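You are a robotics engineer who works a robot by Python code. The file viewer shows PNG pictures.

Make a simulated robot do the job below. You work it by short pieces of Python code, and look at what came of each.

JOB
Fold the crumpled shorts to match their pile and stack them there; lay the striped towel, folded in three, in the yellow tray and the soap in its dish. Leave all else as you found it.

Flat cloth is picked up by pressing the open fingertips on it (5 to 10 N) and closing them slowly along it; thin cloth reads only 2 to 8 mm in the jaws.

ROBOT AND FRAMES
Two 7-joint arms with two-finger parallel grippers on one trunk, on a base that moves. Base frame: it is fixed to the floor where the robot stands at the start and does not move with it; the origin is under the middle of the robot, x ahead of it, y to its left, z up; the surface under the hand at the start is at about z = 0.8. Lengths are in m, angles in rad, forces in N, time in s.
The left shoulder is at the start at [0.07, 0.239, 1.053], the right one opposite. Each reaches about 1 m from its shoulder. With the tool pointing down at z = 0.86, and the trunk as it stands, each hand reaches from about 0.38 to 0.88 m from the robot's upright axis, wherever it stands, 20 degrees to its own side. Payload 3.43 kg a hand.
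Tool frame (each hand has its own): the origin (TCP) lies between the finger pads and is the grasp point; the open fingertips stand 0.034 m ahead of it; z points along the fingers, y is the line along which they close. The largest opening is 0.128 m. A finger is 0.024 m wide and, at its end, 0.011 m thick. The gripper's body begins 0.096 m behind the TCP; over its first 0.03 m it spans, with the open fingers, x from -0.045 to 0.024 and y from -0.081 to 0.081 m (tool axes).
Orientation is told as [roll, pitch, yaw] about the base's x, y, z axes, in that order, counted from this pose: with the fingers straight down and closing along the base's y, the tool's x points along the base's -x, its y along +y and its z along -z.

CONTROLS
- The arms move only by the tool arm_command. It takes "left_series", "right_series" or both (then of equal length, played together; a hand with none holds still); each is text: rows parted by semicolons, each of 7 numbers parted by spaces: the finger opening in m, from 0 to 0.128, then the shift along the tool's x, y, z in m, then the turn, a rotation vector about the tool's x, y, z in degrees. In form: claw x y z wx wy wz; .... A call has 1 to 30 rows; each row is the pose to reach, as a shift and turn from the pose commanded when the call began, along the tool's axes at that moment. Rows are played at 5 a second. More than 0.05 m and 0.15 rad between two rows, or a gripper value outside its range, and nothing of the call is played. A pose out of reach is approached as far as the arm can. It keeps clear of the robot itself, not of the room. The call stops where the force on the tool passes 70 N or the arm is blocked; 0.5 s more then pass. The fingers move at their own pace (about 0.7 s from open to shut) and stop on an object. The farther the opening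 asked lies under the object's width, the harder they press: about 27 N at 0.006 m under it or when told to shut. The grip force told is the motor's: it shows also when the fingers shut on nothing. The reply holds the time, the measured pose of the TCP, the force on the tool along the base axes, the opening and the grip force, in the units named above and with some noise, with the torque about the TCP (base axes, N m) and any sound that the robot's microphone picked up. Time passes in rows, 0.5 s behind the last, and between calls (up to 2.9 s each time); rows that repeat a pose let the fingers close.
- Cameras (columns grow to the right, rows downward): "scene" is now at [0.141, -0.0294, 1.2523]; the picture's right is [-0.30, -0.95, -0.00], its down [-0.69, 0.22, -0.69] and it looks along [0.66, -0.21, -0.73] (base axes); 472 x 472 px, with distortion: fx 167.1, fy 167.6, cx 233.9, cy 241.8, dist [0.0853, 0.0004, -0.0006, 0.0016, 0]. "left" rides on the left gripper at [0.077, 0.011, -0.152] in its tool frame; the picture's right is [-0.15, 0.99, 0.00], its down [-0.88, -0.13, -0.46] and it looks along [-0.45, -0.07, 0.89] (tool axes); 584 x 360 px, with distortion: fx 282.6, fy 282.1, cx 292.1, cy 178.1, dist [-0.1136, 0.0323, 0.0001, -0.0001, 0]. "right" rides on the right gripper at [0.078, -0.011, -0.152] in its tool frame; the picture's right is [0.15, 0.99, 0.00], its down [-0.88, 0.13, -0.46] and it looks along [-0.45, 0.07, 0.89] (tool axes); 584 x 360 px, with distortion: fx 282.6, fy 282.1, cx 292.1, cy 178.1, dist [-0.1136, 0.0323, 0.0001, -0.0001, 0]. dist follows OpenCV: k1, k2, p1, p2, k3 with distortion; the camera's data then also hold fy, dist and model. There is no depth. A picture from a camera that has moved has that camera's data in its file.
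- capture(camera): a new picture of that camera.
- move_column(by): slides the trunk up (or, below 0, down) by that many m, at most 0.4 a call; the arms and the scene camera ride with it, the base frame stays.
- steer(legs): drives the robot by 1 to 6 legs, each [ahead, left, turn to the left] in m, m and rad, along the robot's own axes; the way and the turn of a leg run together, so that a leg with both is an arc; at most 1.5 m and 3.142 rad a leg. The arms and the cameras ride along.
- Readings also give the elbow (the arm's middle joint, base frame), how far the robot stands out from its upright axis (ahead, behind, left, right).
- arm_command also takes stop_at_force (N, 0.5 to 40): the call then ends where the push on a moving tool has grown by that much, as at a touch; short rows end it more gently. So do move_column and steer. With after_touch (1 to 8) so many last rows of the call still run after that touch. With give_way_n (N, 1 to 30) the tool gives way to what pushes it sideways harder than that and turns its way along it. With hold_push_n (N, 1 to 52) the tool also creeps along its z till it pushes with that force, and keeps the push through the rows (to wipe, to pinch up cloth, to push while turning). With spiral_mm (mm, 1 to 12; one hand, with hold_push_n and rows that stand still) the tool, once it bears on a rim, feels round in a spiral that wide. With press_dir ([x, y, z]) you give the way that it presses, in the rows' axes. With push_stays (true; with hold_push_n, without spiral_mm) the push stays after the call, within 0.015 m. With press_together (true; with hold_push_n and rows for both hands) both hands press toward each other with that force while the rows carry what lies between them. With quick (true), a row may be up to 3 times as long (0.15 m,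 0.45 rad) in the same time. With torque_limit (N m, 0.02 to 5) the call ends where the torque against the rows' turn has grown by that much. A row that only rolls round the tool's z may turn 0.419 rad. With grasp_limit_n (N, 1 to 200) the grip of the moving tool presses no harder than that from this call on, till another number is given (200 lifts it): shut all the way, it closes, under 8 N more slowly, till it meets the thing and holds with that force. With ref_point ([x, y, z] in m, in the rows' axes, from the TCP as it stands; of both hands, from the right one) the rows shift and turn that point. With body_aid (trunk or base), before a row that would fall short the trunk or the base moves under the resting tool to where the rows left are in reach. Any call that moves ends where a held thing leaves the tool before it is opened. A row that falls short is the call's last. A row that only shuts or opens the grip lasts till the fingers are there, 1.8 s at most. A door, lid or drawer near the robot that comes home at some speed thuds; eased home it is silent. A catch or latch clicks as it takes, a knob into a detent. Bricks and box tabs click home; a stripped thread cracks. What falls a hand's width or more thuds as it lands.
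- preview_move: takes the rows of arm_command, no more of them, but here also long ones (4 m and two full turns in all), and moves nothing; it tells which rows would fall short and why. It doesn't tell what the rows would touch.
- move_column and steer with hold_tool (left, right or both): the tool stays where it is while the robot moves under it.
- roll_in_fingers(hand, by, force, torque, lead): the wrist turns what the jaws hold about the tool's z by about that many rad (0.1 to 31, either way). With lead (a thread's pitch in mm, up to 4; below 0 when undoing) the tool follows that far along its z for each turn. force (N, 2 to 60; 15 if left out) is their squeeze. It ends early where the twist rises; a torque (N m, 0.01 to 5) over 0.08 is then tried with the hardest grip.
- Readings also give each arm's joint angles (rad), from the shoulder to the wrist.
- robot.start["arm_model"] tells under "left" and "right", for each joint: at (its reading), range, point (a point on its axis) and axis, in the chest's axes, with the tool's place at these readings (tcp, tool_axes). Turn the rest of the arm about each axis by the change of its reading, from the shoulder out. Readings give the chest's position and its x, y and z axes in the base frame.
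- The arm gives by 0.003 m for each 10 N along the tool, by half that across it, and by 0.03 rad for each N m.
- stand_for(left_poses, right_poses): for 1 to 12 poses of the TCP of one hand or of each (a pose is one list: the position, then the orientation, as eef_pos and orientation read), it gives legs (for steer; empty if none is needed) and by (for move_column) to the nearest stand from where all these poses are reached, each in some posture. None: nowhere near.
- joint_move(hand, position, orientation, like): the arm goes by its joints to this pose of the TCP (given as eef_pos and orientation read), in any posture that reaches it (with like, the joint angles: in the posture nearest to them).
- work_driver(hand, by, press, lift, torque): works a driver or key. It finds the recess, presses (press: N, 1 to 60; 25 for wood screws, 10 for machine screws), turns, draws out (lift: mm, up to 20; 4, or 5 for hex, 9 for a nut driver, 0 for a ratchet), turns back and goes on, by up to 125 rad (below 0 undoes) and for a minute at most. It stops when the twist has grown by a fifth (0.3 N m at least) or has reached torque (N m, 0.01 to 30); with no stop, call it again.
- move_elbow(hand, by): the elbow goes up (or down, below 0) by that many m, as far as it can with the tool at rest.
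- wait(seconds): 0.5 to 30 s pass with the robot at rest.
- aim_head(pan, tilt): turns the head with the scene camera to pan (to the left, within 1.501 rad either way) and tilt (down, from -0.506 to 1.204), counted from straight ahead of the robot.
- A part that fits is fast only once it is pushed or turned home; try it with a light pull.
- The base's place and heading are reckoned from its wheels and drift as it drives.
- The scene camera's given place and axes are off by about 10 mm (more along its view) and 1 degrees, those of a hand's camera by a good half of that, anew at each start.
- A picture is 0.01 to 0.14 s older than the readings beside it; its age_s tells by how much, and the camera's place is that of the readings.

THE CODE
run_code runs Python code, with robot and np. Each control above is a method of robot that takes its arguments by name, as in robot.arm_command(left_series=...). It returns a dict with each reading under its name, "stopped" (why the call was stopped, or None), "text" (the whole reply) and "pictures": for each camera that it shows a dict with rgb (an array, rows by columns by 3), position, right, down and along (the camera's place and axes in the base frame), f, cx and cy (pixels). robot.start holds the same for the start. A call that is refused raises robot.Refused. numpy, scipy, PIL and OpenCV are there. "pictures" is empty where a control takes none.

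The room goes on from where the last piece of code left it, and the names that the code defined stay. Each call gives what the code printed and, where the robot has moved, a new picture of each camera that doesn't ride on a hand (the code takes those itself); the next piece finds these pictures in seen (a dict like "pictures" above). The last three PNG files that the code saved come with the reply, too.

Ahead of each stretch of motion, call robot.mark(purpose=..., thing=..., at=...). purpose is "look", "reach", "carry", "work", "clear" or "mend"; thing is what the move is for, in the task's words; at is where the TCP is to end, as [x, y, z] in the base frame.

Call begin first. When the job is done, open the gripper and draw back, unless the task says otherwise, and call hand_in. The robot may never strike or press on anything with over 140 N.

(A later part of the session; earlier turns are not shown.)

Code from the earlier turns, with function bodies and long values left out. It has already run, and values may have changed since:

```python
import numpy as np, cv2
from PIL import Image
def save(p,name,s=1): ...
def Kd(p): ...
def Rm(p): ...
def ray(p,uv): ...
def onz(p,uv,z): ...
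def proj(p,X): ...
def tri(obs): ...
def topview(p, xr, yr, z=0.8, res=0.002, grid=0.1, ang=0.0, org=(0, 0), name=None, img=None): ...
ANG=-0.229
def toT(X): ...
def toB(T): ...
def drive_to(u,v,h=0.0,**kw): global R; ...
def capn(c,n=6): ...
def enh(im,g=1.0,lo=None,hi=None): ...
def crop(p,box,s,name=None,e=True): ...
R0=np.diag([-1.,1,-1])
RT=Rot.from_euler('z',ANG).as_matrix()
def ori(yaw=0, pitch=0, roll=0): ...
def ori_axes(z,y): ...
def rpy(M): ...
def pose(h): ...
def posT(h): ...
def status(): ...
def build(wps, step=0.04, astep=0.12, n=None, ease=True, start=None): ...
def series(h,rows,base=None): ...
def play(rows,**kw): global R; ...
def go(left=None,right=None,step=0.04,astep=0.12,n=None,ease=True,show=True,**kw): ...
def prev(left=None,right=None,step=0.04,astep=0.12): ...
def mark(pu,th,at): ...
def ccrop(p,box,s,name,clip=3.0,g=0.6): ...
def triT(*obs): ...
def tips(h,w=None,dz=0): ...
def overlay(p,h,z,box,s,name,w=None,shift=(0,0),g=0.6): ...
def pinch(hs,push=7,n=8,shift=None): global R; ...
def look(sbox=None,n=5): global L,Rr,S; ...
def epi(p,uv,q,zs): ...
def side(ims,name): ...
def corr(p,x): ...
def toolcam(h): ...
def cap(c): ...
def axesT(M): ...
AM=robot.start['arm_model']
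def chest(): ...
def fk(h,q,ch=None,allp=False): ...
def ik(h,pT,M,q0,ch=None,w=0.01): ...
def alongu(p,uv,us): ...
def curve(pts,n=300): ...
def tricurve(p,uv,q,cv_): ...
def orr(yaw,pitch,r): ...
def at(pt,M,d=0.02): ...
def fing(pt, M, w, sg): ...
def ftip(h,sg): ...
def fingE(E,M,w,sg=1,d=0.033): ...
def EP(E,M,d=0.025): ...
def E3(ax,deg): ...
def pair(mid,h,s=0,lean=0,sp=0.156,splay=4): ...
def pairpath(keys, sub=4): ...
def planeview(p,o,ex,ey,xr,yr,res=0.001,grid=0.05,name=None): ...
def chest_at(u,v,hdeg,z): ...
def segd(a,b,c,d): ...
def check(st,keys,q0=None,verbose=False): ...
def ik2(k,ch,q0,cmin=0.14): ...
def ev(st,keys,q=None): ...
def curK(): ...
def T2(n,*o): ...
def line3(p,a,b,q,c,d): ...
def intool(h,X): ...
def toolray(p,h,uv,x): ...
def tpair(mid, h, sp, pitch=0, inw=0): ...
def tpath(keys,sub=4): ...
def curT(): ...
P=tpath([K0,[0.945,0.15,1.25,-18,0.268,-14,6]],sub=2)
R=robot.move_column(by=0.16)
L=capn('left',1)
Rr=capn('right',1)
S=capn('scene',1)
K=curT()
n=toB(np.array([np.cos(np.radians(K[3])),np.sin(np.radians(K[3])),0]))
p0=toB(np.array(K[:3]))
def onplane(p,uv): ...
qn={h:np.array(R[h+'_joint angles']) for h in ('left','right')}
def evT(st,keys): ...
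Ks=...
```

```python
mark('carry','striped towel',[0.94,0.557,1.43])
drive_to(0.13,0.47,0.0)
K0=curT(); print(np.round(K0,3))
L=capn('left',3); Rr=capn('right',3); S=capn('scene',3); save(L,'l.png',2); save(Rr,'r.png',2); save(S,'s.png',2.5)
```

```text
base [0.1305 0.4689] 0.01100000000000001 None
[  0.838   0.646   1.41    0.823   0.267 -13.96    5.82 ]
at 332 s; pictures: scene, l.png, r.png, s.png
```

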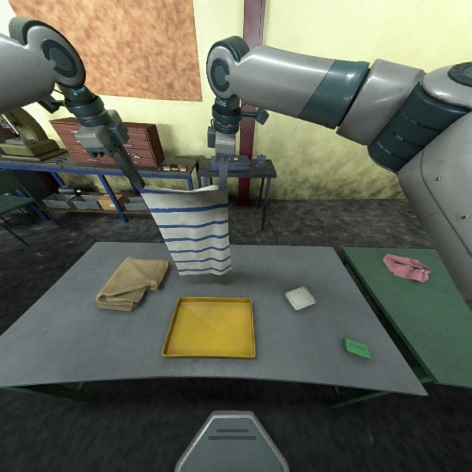

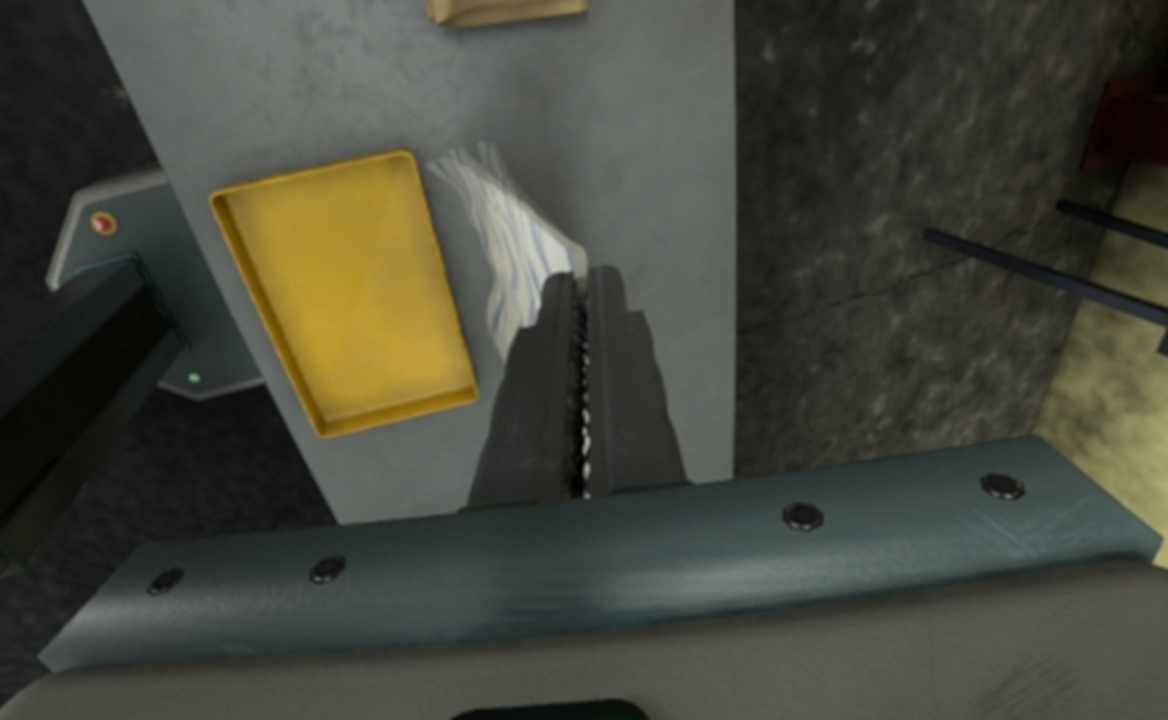

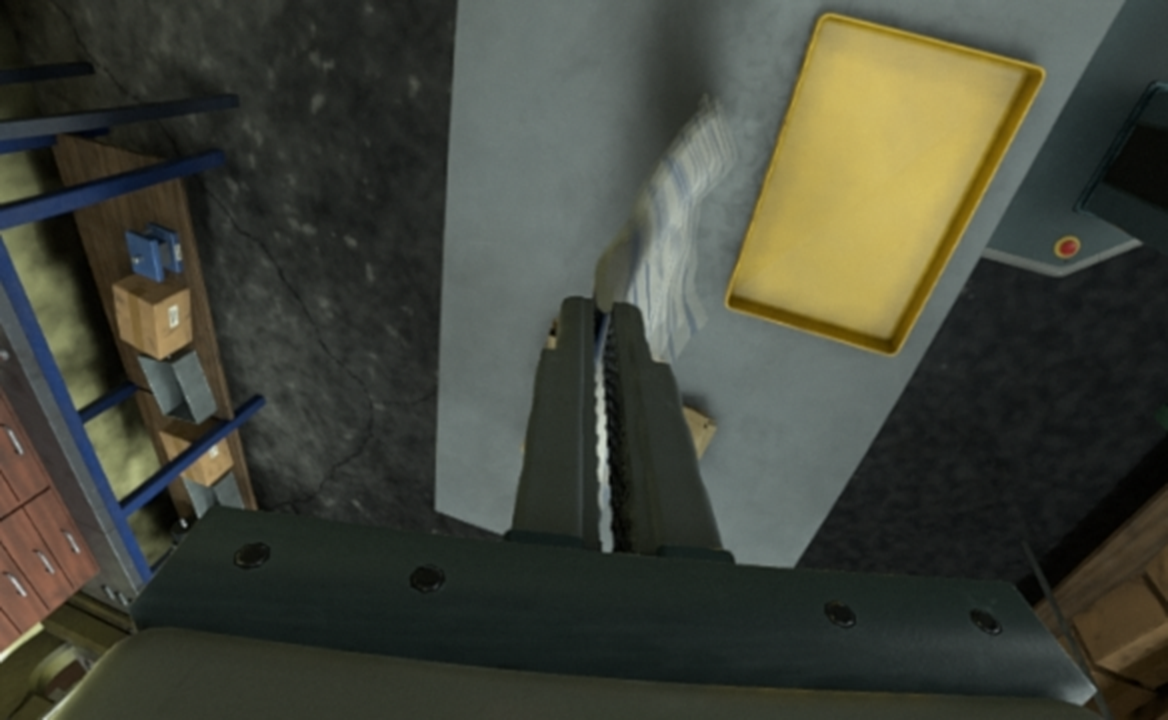

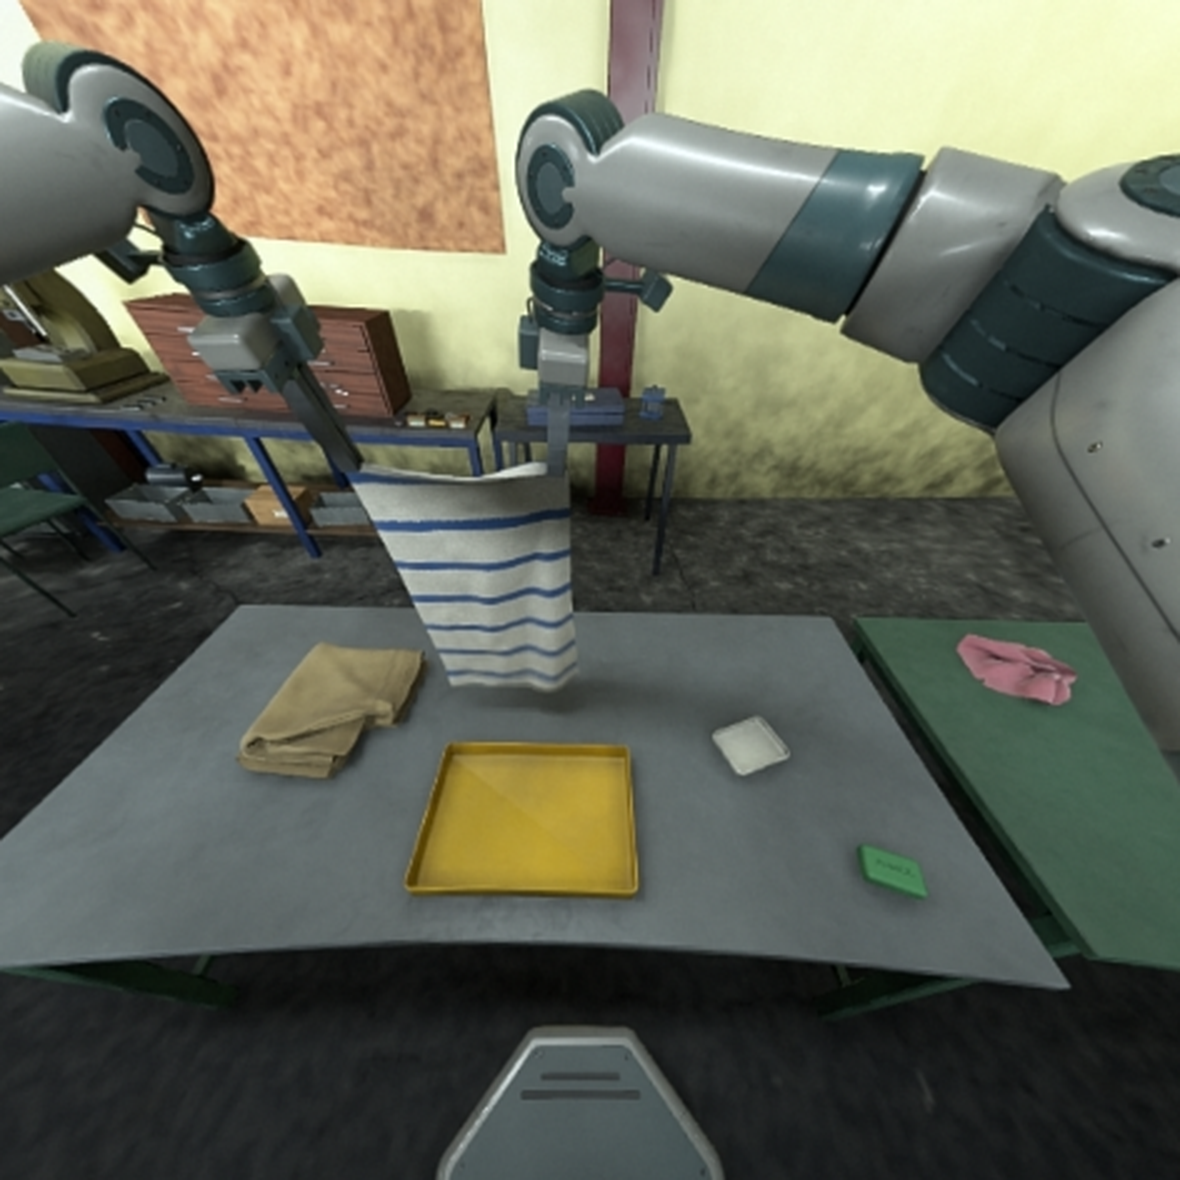

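```python
T2('FL',(L,(412/2,150/2)),(Rr,(726/2,305/2)))
T2('NL',(L,(209/2,196/2)),(Rr,(896/2,356/2)))
T2('NR',(L,(319/2,437/2)),(Rr,(1045/2,68/2)))
T2('FR',(L,(478/2,400/2)),(Rr,(822/2,13/2)))
a=topview(L,(0.45,0.85),(0.3,0.82),z=0.848,res=0.0008,grid=0.05,ang=ANG);b=topview(Rr,(0.45,0.85),(0.3,0.82),z=0.848,res=0.0008,grid=0.05,ang=ANG)
Image.fromarray(np.hstack([a,b])).save('t1.png')
```

```text
FL [0.7562 0.7479 0.8491] [0.0013 0.0013]
NL [0.5182 0.7486 0.8641] [0.0001 0.0001]
NR [0.515  0.385  0.8676] [0.0004 0.0004]
FR [0.7526 0.3809 0.8682] [0.0025 0.0025]
at 332 s; pictures: t1.png
```

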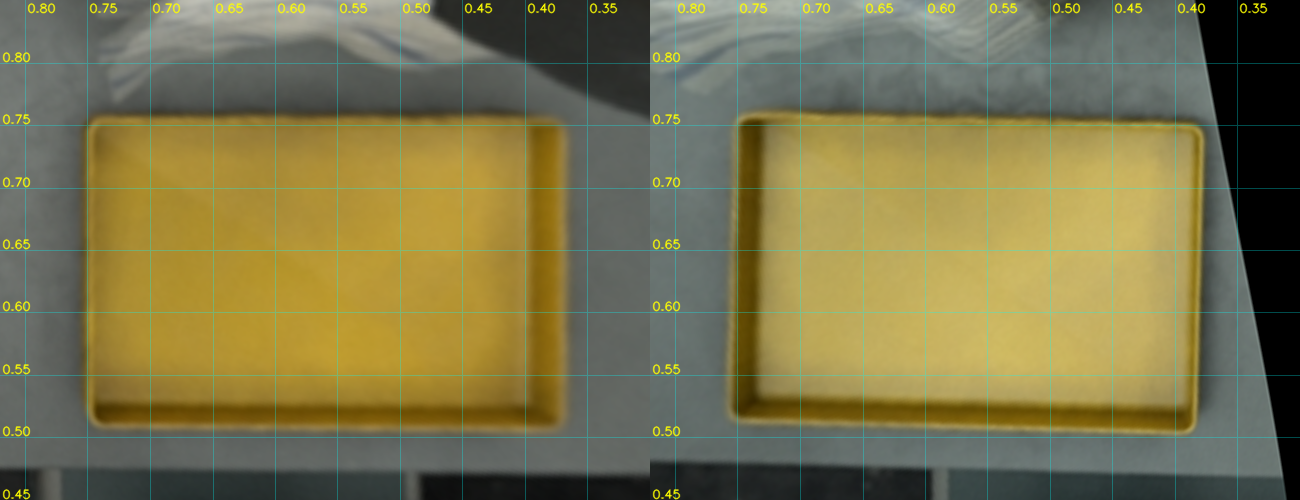

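```python
VC=0.565; HT=-0.7
P=tpath([K0,[0.955,VC,1.402,HT,0.272,-20,6]],sub=3)
prev(**P)
mark('carry','striped towel',[0.955,VC,1.35])
go(**P,step=0.022)
R=robot.move_column(by=-0.075); print(np.round(curT(),3))
L=capn('left',1); Rr=capn('right',1); S=capn('scene',1); save(L,'l.png',2); save(Rr,'r.png',2); ccrop(S,(140,160,300,370),5,'s.png',g=0.9,clip=1.0)
```

```text
rows 5 every row is in reach
t 337.4 stopped None
left [0.9458 0.7042 1.4282] rpy [ 20.2  -5.8 -92.6] w 0.0032 gf 7.6 F [-1.3 -1.   1.3] q [1.824, 0.494, -1.475, 1.091, 1.566, -1.508, -1.002] elb [0.57 0.89 1.55]
right [0.9428 0.4266 1.4288] rpy [-20.1  -5.8  91.4] w 0.0056 gf 4.8 F [-0.3  0.4 -0.2] q [1.874, 0.209, -1.578, 1.018, 1.604, -1.456, -0.742] elb [0.61 0.18 1.58]
  >> left joints allow a turn about the tool's z of: [1.92, -4.014]
  >> right joints allow a turn about the tool's z of: [3.665, -2.094]
[  0.954   0.566   1.328  -0.714   0.271 -20.158   6.126]
at 339 s; pictures: scene, l.png, r.png, s.png
```

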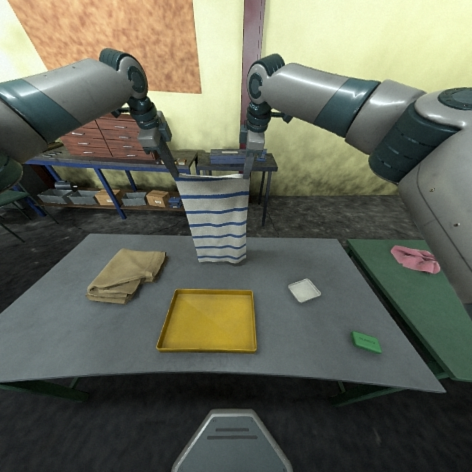

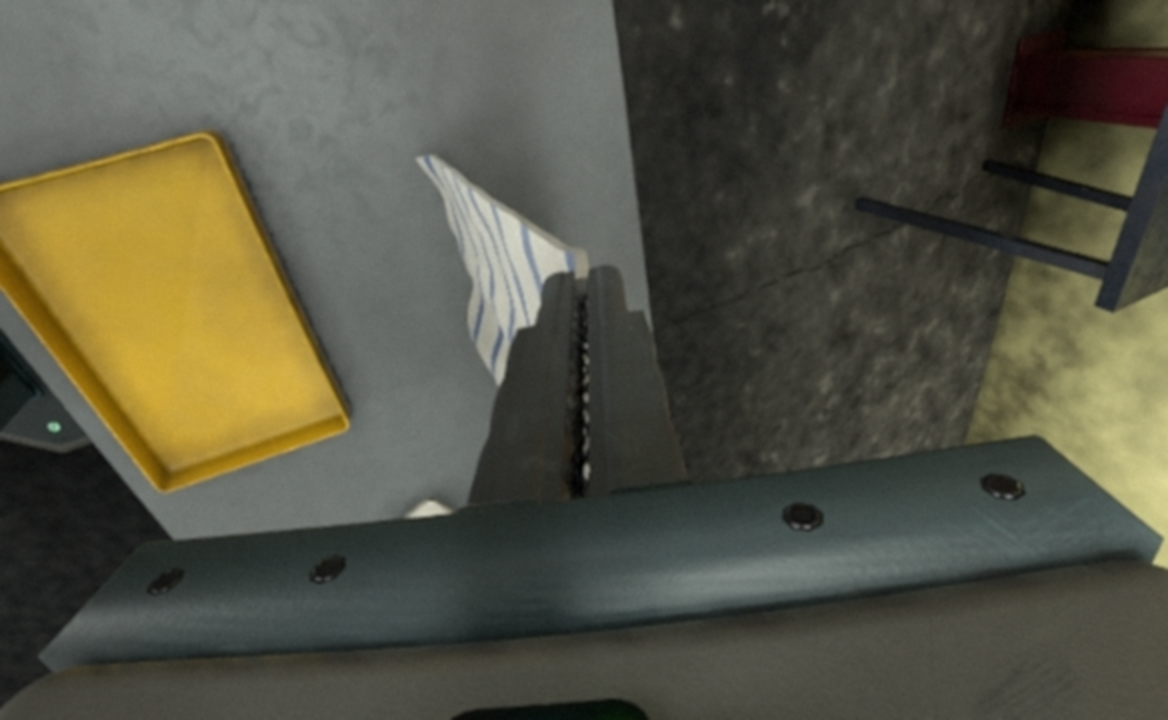

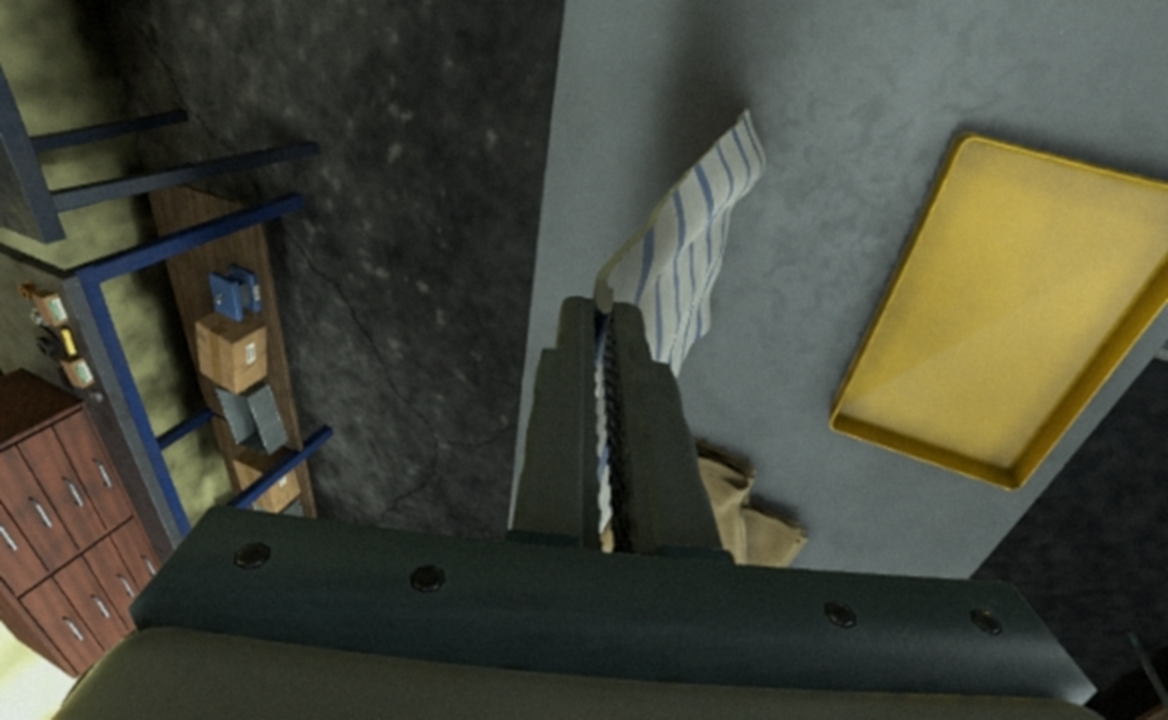

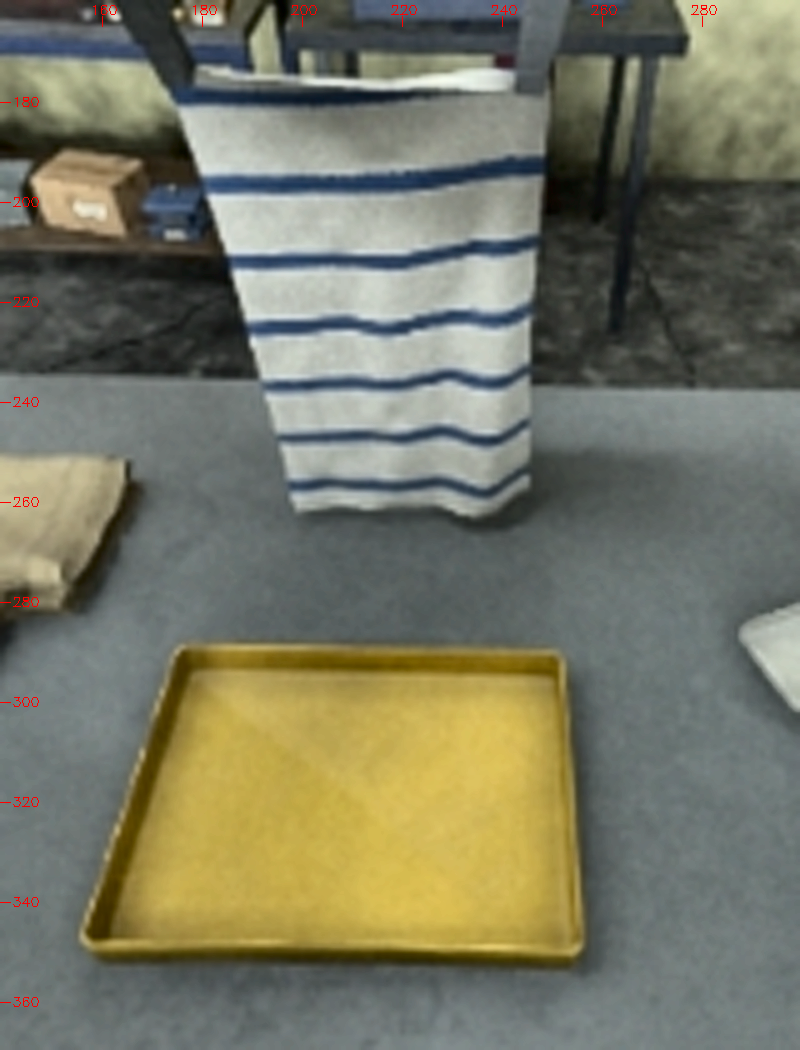

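```python
def tpair(mid,h,sp,pitch=0,inw=0,dr=0.0):
    G=E3('z',h)@E3('y',pitch); d=G[:,1]; mid=np.array(mid,float)
    ML=RT@G@E3('x',-inw)@E3('z',-90)@R0; MR=RT@G@E3('x',inw)@E3('z',90)@R0
    return (at(mid+d*sp/2,ML,0.028),ML,0),(at(mid-d*sp/2,MR,0.028-dr),MR,0)
K0=curT()+[0]
K1=[0.765,VC,1.25,HT,0.273,-12,6,0.012]
P=tpath([K0,[0.885,VC,1.31,HT,0.273,-18,6,0.012],[0.82,VC,1.283,HT,0.273,-15,6,0.012],K1],sub=3)
mark('work','striped towel',[0.765,VC,1.28])
go(**P,step=0.016)
L=capn('left',3); Rr=capn('right',3); S=capn('scene',4); save(L,'l.png',2); save(Rr,'r.png',2); ccrop(S,(140,160,300,370),5,'s.png',g=0.9,clip=1.0)
```

```text
t 342.8 stopped None
left [0.7606 0.7055 1.2769] rpy [ 12.3  -5.9 -92.1] w 0.0032 gf 7.8 F [-0.1 -1.9  0.7] q [1.761, 0.801, -1.477, 1.824, 1.63, -1.555, -0.576] elb [0.51 1.   1.44]
right [0.7597 0.4263 1.2645] rpy [-12.3  -5.8  90.4] w 0.0056 gf 4.6 F [0.5 0.9 0.7] q [1.827, 0.438, -1.6, 1.763, 1.623, -1.454, -0.22] elb [0.6  0.08 1.48]
  >> left joints allow a turn about the tool's z of: [2.269, -3.491]
  >> right joints allow a turn about the tool's z of: [3.142, -2.618]
at 344 s; pictures: scene, l.png, r.png, s.png
```

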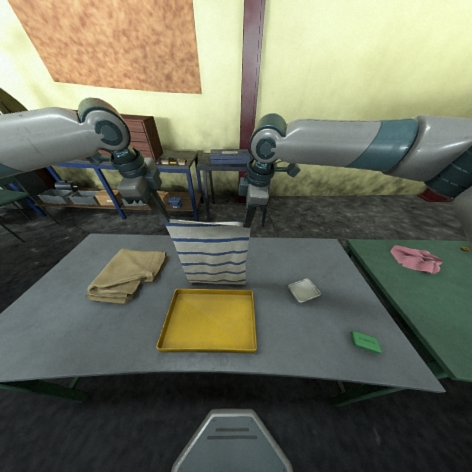

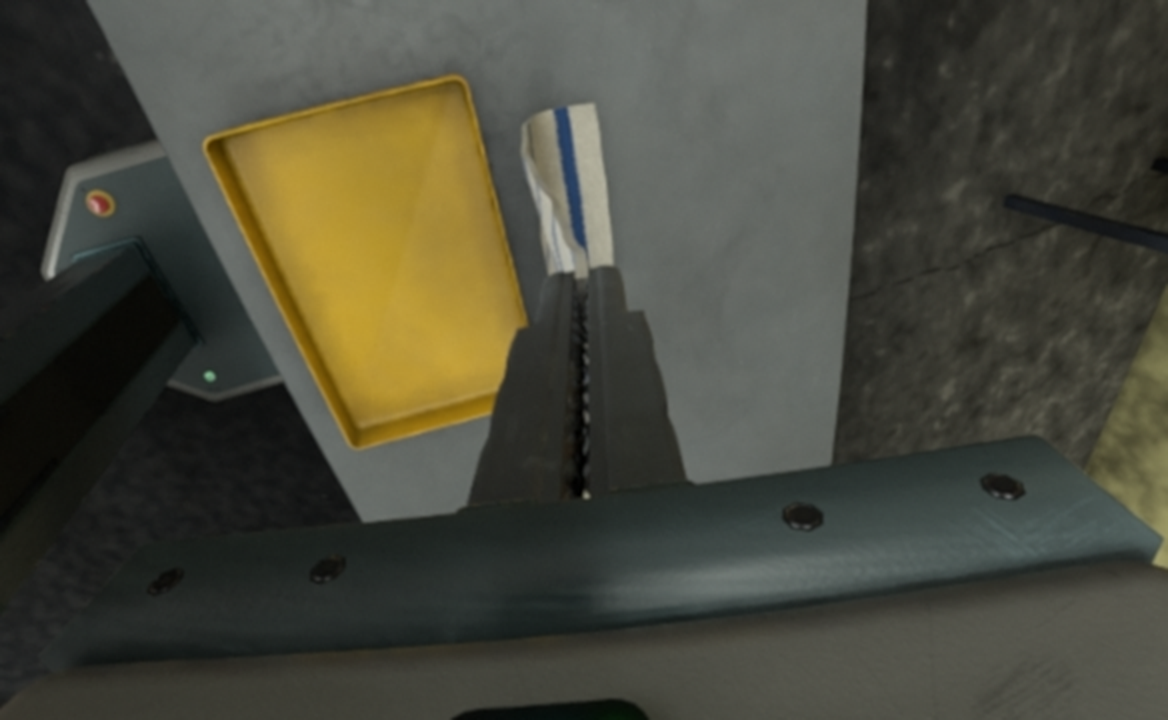

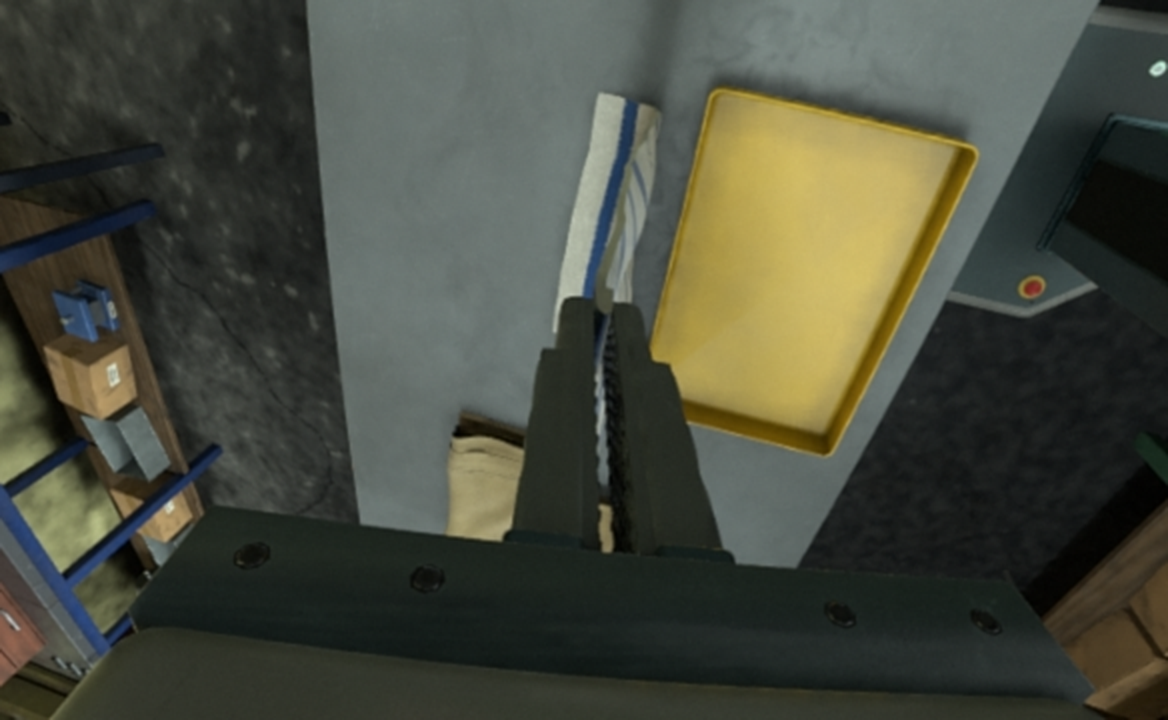

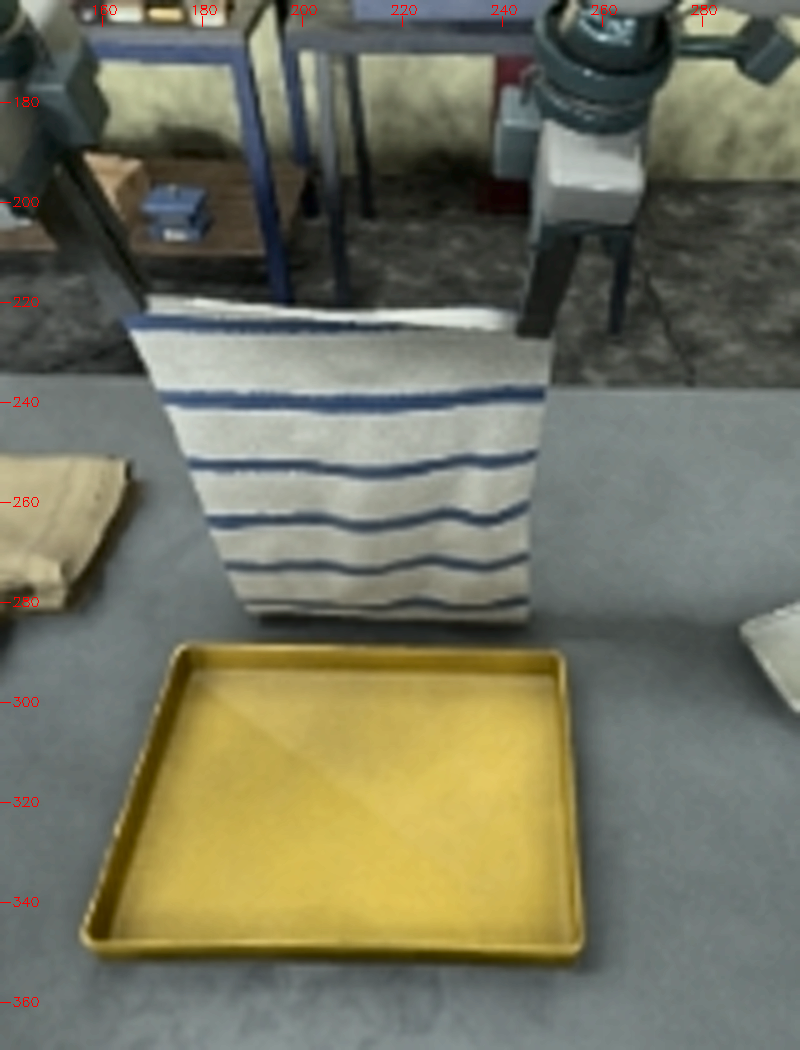

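```python
print('BL',toT(onz(L,np.array([[595,103]])/2,0.807)),'BR',toT(onz(Rr,np.array([[599,93]])/2,0.807)),toT(onz(Rr,np.array([[555,320]])/2,0.807)))
T2('FL',(L,(465/2,74/2)),(Rr,(645/2,385/2)))
T2('NL',(L,(203/2,143/2)),(Rr,(830/2,457/2)))
T2('NR',(L,(355/2,450/2)),(Rr,(979/2,149/2)))
print(toT(onz(L,np.array([[465,74],[203,143],[355,450]])/2,0.85)).round(3),toT(onz(Rr,np.array([[714,87],[979,149],[830,457]])/2,0.85)).round(3))
a=topview(L,(0.7,0.95),(0.35,0.8),z=0.807,res=0.0007,grid=0.05,ang=ANG);b=topview(Rr,(0.7,0.95),(0.35,0.8),z=0.807,res=0.0007,grid=0.05,ang=ANG)
Image.fromarray(np.hstack([a,b])).save('t1.png')
```

```text
BL [[0.8789 0.6929 0.807 ]] BR [[0.8599 0.4044 0.807 ]] [[0.8792 0.6746 0.807 ]]
FL [0.7541 0.7455 0.7982] [0.0013 0.0013]
NL [0.5164 0.7467 0.8572] [0.0017 0.0017]
NR [0.5151 0.3831 0.8648] [0.0011 0.0011]
[[0.754 0.75  0.85 ]
 [0.512 0.746 0.85 ]
 [0.51  0.372 0.85 ]] [[0.748 0.377 0.85 ]
 [0.508 0.385 0.85 ]
 [0.515 0.752 0.85 ]]
at 344 s; pictures: t1.png
```

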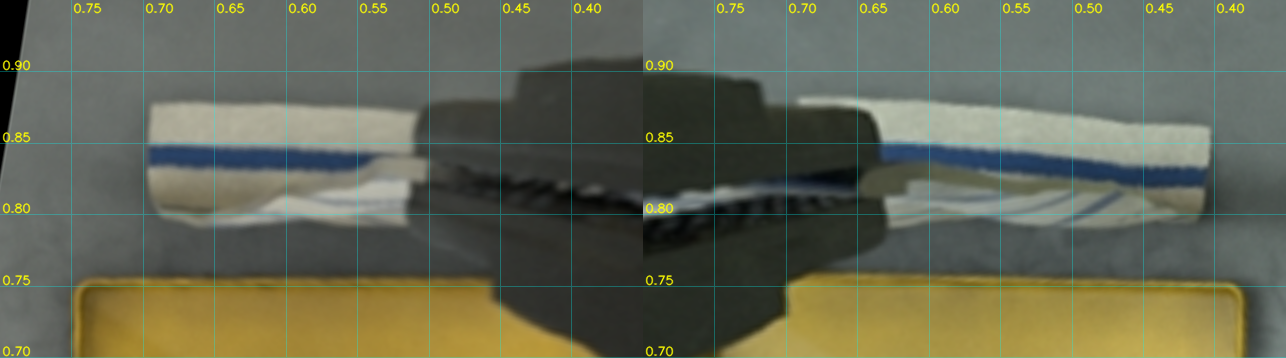

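```python
HT=-1.3
K2=[0.578,VC,1.0,HT,0.273,5,6,0.012]
P=tpath([K1,[0.725,VC,1.212,HT,0.273,-10,6,0.012],[0.67,VC,1.15,HT,0.273,-6,6,0.012],[0.615,VC,1.07,HT,0.273,0,6,0.012],K2],sub=3)
prev(**P)
mark('work','striped towel',[0.578,VC,1.03])
go(**P,step=0.02)
L=capn('left',3); Rr=capn('right',3); S=capn('scene',4); save(L,'l.png',2); save(Rr,'r.png',2); ccrop(S,(120,220,310,380),6,'s.png',g=0.9,clip=1.0)
```

```text
rows 9 every row is in reach
t 348.4 stopped None
left [0.5829 0.7062 1.0288] rpy [ -5.3  -6.  -90.8] w 0.0032 gf 7.9 F [ 0.4 -1.1 -0.4] q [1.403, 0.934, -1.696, 2.185, 1.459, -1.349, -0.351] elb [0.47 1.04 1.32]
right [0.575  0.4266 1.0168] rpy [ 5.2 -5.9 88.1] w 0.0056 gf 4.6 F [ 1.4  1.8 -0.2] q [1.464, 0.464, -1.808, 2.112, 1.412, -1.264, 0.134] elb [0.6  0.07 1.32]
  >> left joints allow a turn about the tool's z of: [2.618, -3.316]
  >> right joints allow a turn about the tool's z of: [2.967, -3.142]
at 348 s; pictures: scene, l.png, r.png, s.png
```

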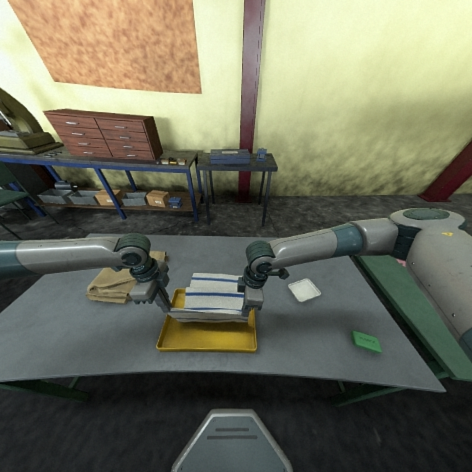

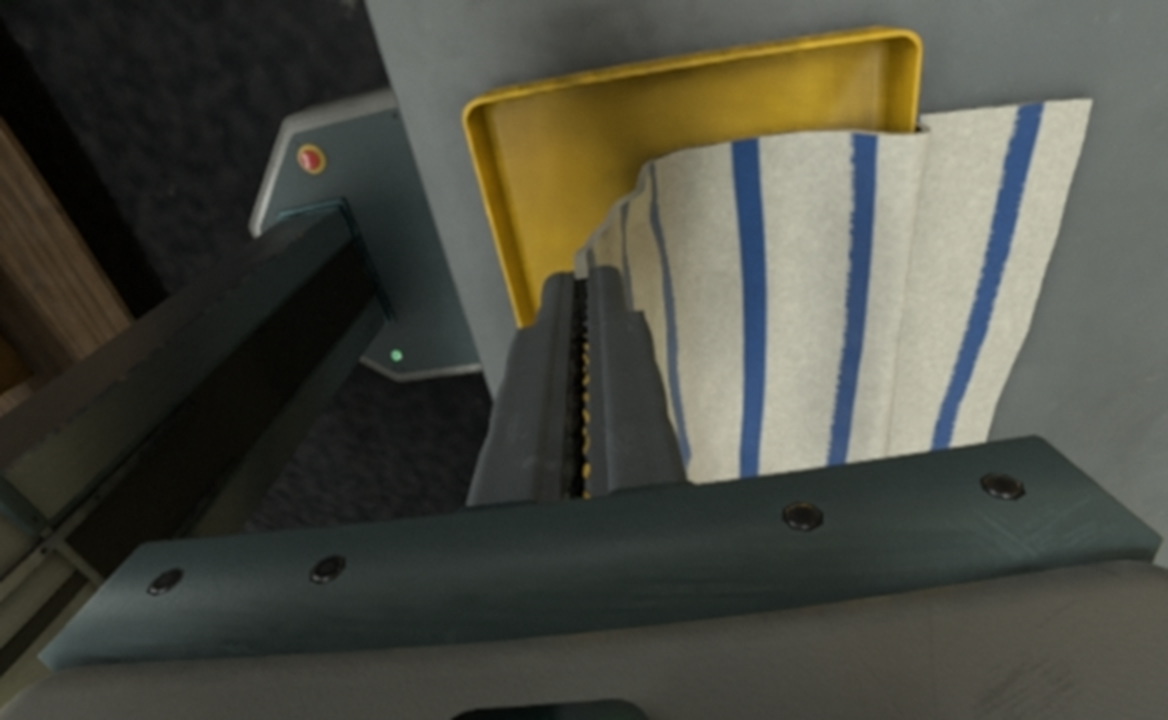

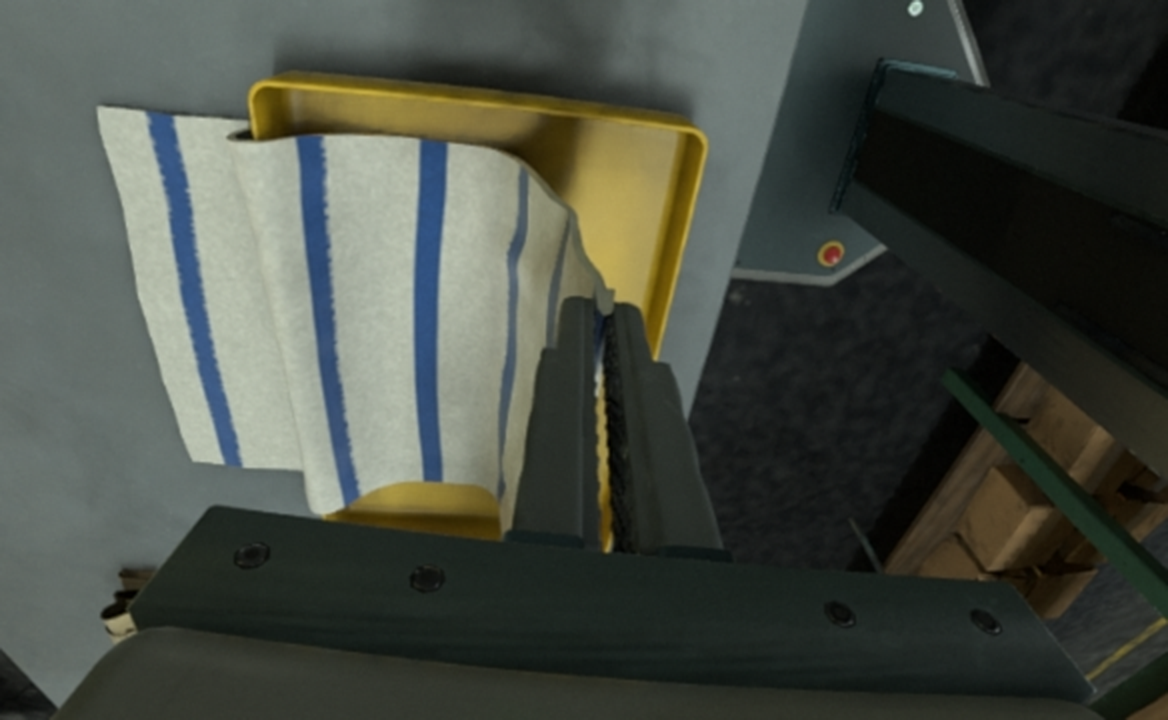

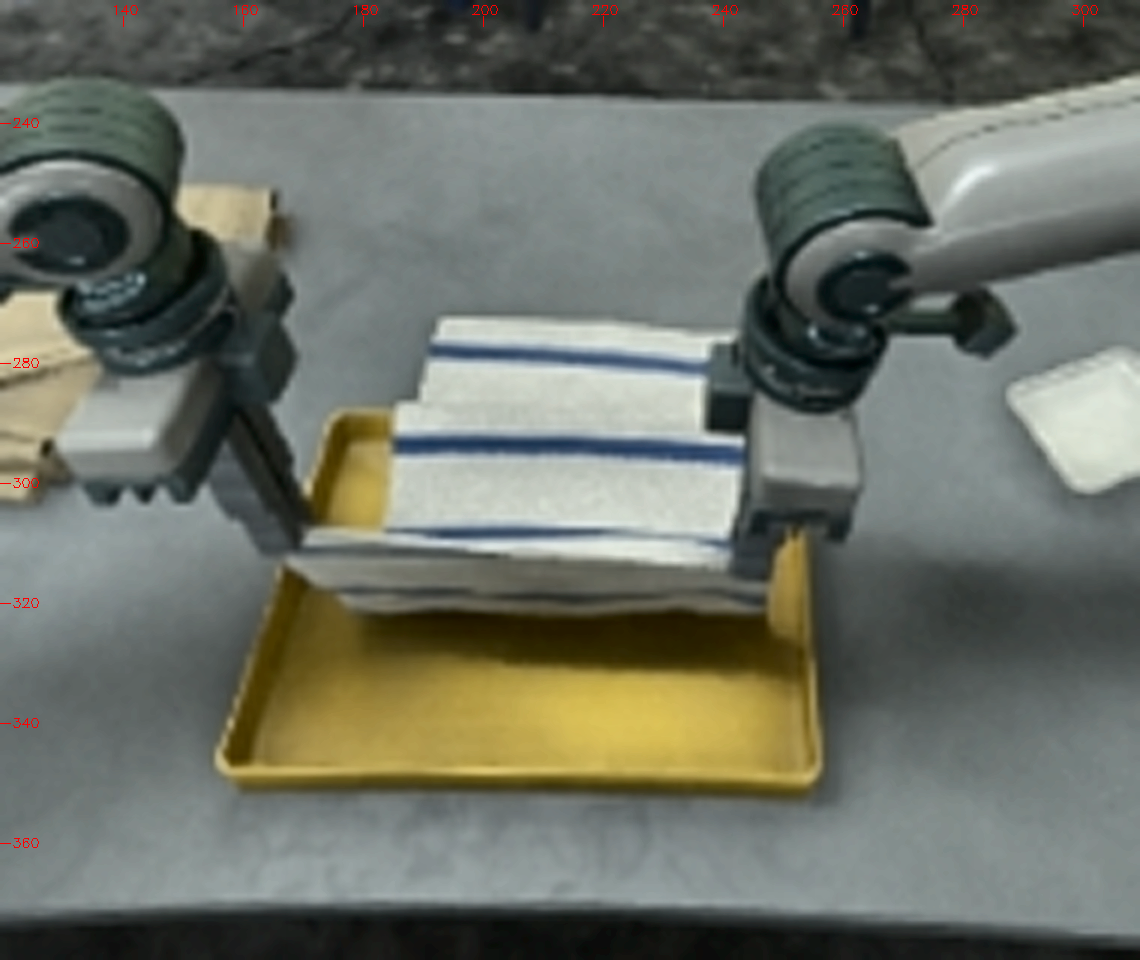

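```python
T2('BL',(L,(1091/2,99/2)),(Rr,(190/2,461/2)))
T2('s7',(L,(1031/2,103/2)),(Rr,(232/2,466/2)))
T2('top',(L,(915/2,133/2)),(Rr,(318/2,514/2)))
T2('s5',(L,(865/2,134/2)),(Rr,(351/2,504/2)))
T2('s4',(L,(746/2,140/2)),(Rr,(433/2,482/2)))
T2('s3',(L,(652/2,164/2)),(Rr,(500/2,498/2)))
print('right side',toT(onz(Rr,np.array([[97,106],[161,112],[433,140]])/2,0.808)).round(3),toT(onz(Rr,np.array([[245,141],[311,137]])/2,0.852)).round(3))
print('rim',toT(onz(Rr,np.array([[250,100],[706,140],[480,86]])/2,0.85)).round(3),toT(onz(L,np.array([[920,50],[463,115],[690,55]])/2,0.85)).round(3))
ccrop(Rr,(40,25,330,110),4,'r.png',g=0.8,clip=1.5); ccrop(L,(290,5,560,110),4.4,'l.png',g=0.8,clip=1.5)
```

```text
BL [0.8827 0.6986 0.7941] [0.0009 0.0009]
s7 [0.8454 0.7009 0.7951] [0.0009 0.0009]
top [0.7552 0.7035 0.8419] [0.0016 0.0016]
s5 [0.7314 0.7031 0.8301] [0.0013 0.0013]
s4 [0.6673 0.7014 0.803 ] [0.0008 0.0008]
s3 [0.6078 0.6994 0.821 ] [0.0007 0.0007]
right side [[0.855 0.402 0.808]
 [0.818 0.403 0.808]
 [0.658 0.409 0.808]] [[0.75  0.406 0.852]
 [0.715 0.402 0.852]]
rim [[0.744 0.385 0.85 ]
 [0.506 0.386 0.85 ]
 [0.628 0.371 0.85 ]] [[0.748 0.748 0.85 ]
 [0.509 0.75  0.85 ]
 [0.633 0.76  0.85 ]]
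at 348 s; pictures: r.png, l.png
```

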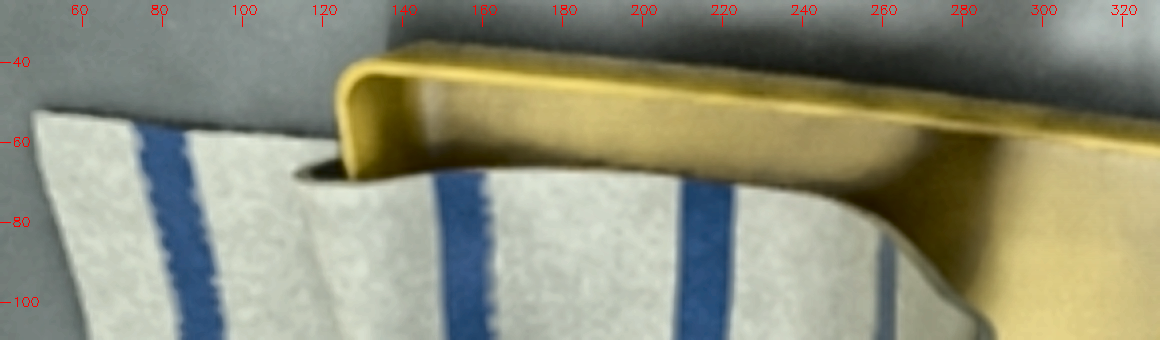

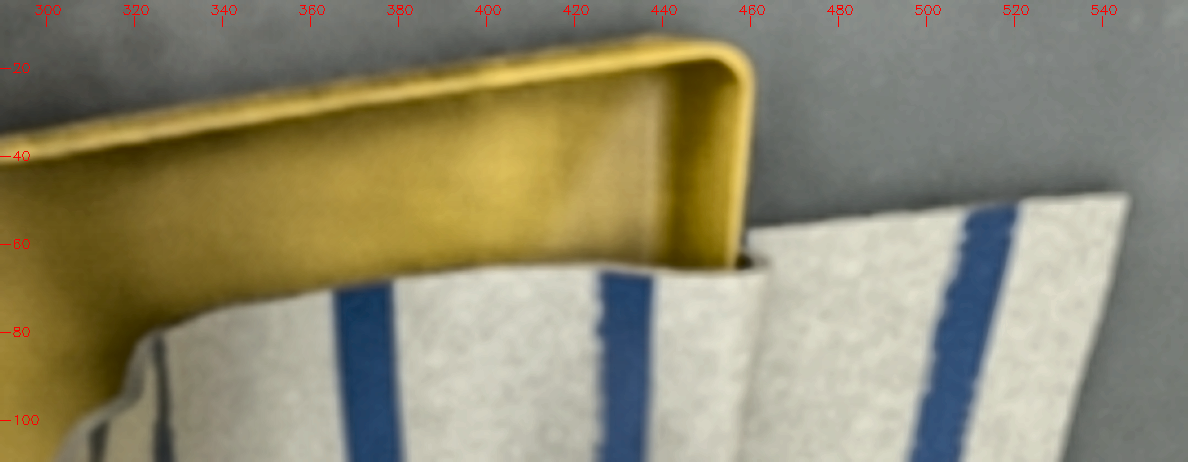

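```python
K3=[0.555,VC,1.145,HT,0.273,5,6,0.012]
P=tpath([K2,K3],sub=3)
prev(**P)
mark('work','striped towel',[0.555,VC,1.17])
go(**P,step=0.02)
L=capn('left',3); Rr=capn('right',3); save(L,'l.png',2); save(Rr,'r.png',2)
```

```text
rows 5 every row is in reach
t 350.7 stopped None
left [0.5611 0.7034 1.1722] rpy [ -5.1  -5.8 -90.8] w 0.0032 gf 8.0 F [-0.1 -0.3 -0.4] q [1.651, 0.965, -1.566, 2.3, 1.761, -1.518, -0.267] elb [0.46 1.04 1.4 ]
right [0.5544 0.4271 1.1607] rpy [ 5.3 -5.8 88.1] w 0.0056 gf 5.4 F [ 0.6  0.2 -1. ] q [1.693, 0.478, -1.649, 2.225, 1.709, -1.368, 0.201] elb [0.6  0.07 1.42]
  >> left joints allow a turn about the tool's z of: [2.618, -3.316]
  >> right joints allow a turn about the tool's z of: [2.793, -3.142]
at 351 s; pictures: scene, l.png, r.png
```

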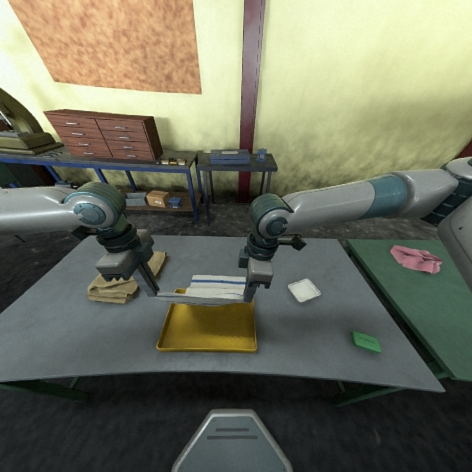

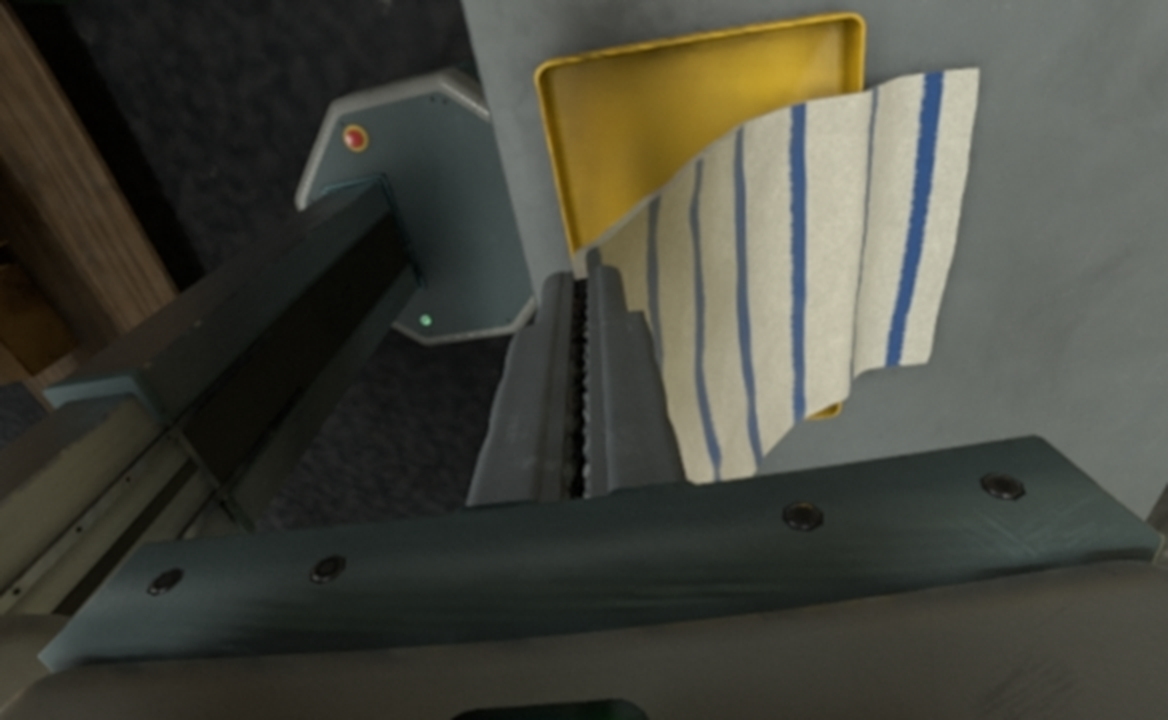

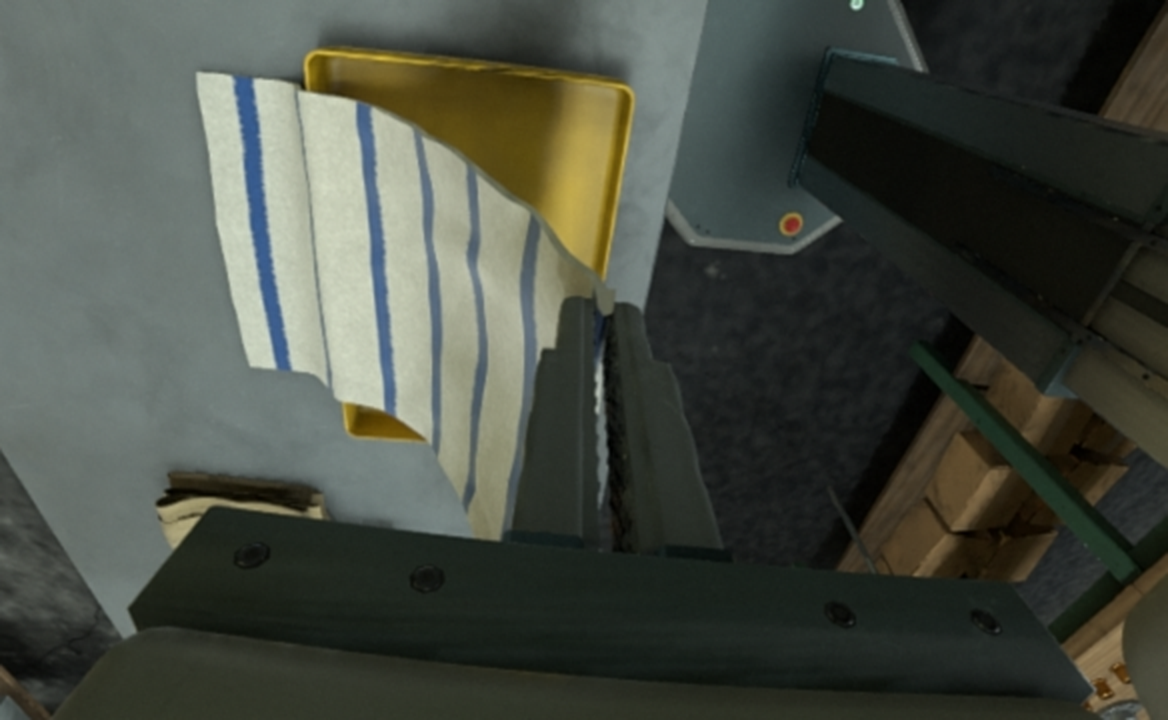

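```python
T2('BL',(L,(979/2,68/2)),(Rr,(250/2,367/2)))
T2('BR',(L,(928/2,363/2)),(Rr,(196/2,72/2)))
T2('s6L',(L,(875/2,91/2)),(Rr,(330/2,387/2)))
T2('s5L',(L,(798/2,104/2)),(Rr,(389/2,413/2)))
T2('s5R',(L,(800/2,421/2)),(Rr,(363/2,103/2)))
T2('s4L',(L,(739/2,128/2)),(Rr,(436/2,455/2)))
T2('s4R',(L,(758/2,468/2)),(Rr,(417/2,128/2)))
T2('rimNL',(L,(535/2,68/2)),(Rr,(590/2,420/2)))
print('rim',toT(onz(Rr,np.array([[305,62],[634,95]])/2,0.85)).round(3),toT(onz(L,np.array([[864,25],[535,75]])/2,0.85)).round(3))
```

```text
BL [0.8665 0.697  0.7944] [0.0006 0.0006]
BR [0.8577 0.4019 0.8005] [0.0037 0.0037]
s6L [0.7697 0.6947 0.8253] [0.0011 0.0011]
s5L [0.7015 0.6987 0.8578] [0.002 0.002]
s5R [0.701  0.4043 0.8782] [0.003 0.003]
s4L [0.6477 0.6998 0.9141] [0.0014 0.0014]
s4R [0.6508 0.406  0.9392] [0.0016 0.0016]
rimNL [0.4938 0.7479 0.795 ] [0.0038 0.0038]
rim [[0.746 0.383 0.85 ]
 [0.504 0.386 0.85 ]] [[0.748 0.747 0.85 ]
 [0.506 0.748 0.85 ]]
at 351 s; pictures: none, as the robot has not moved
```

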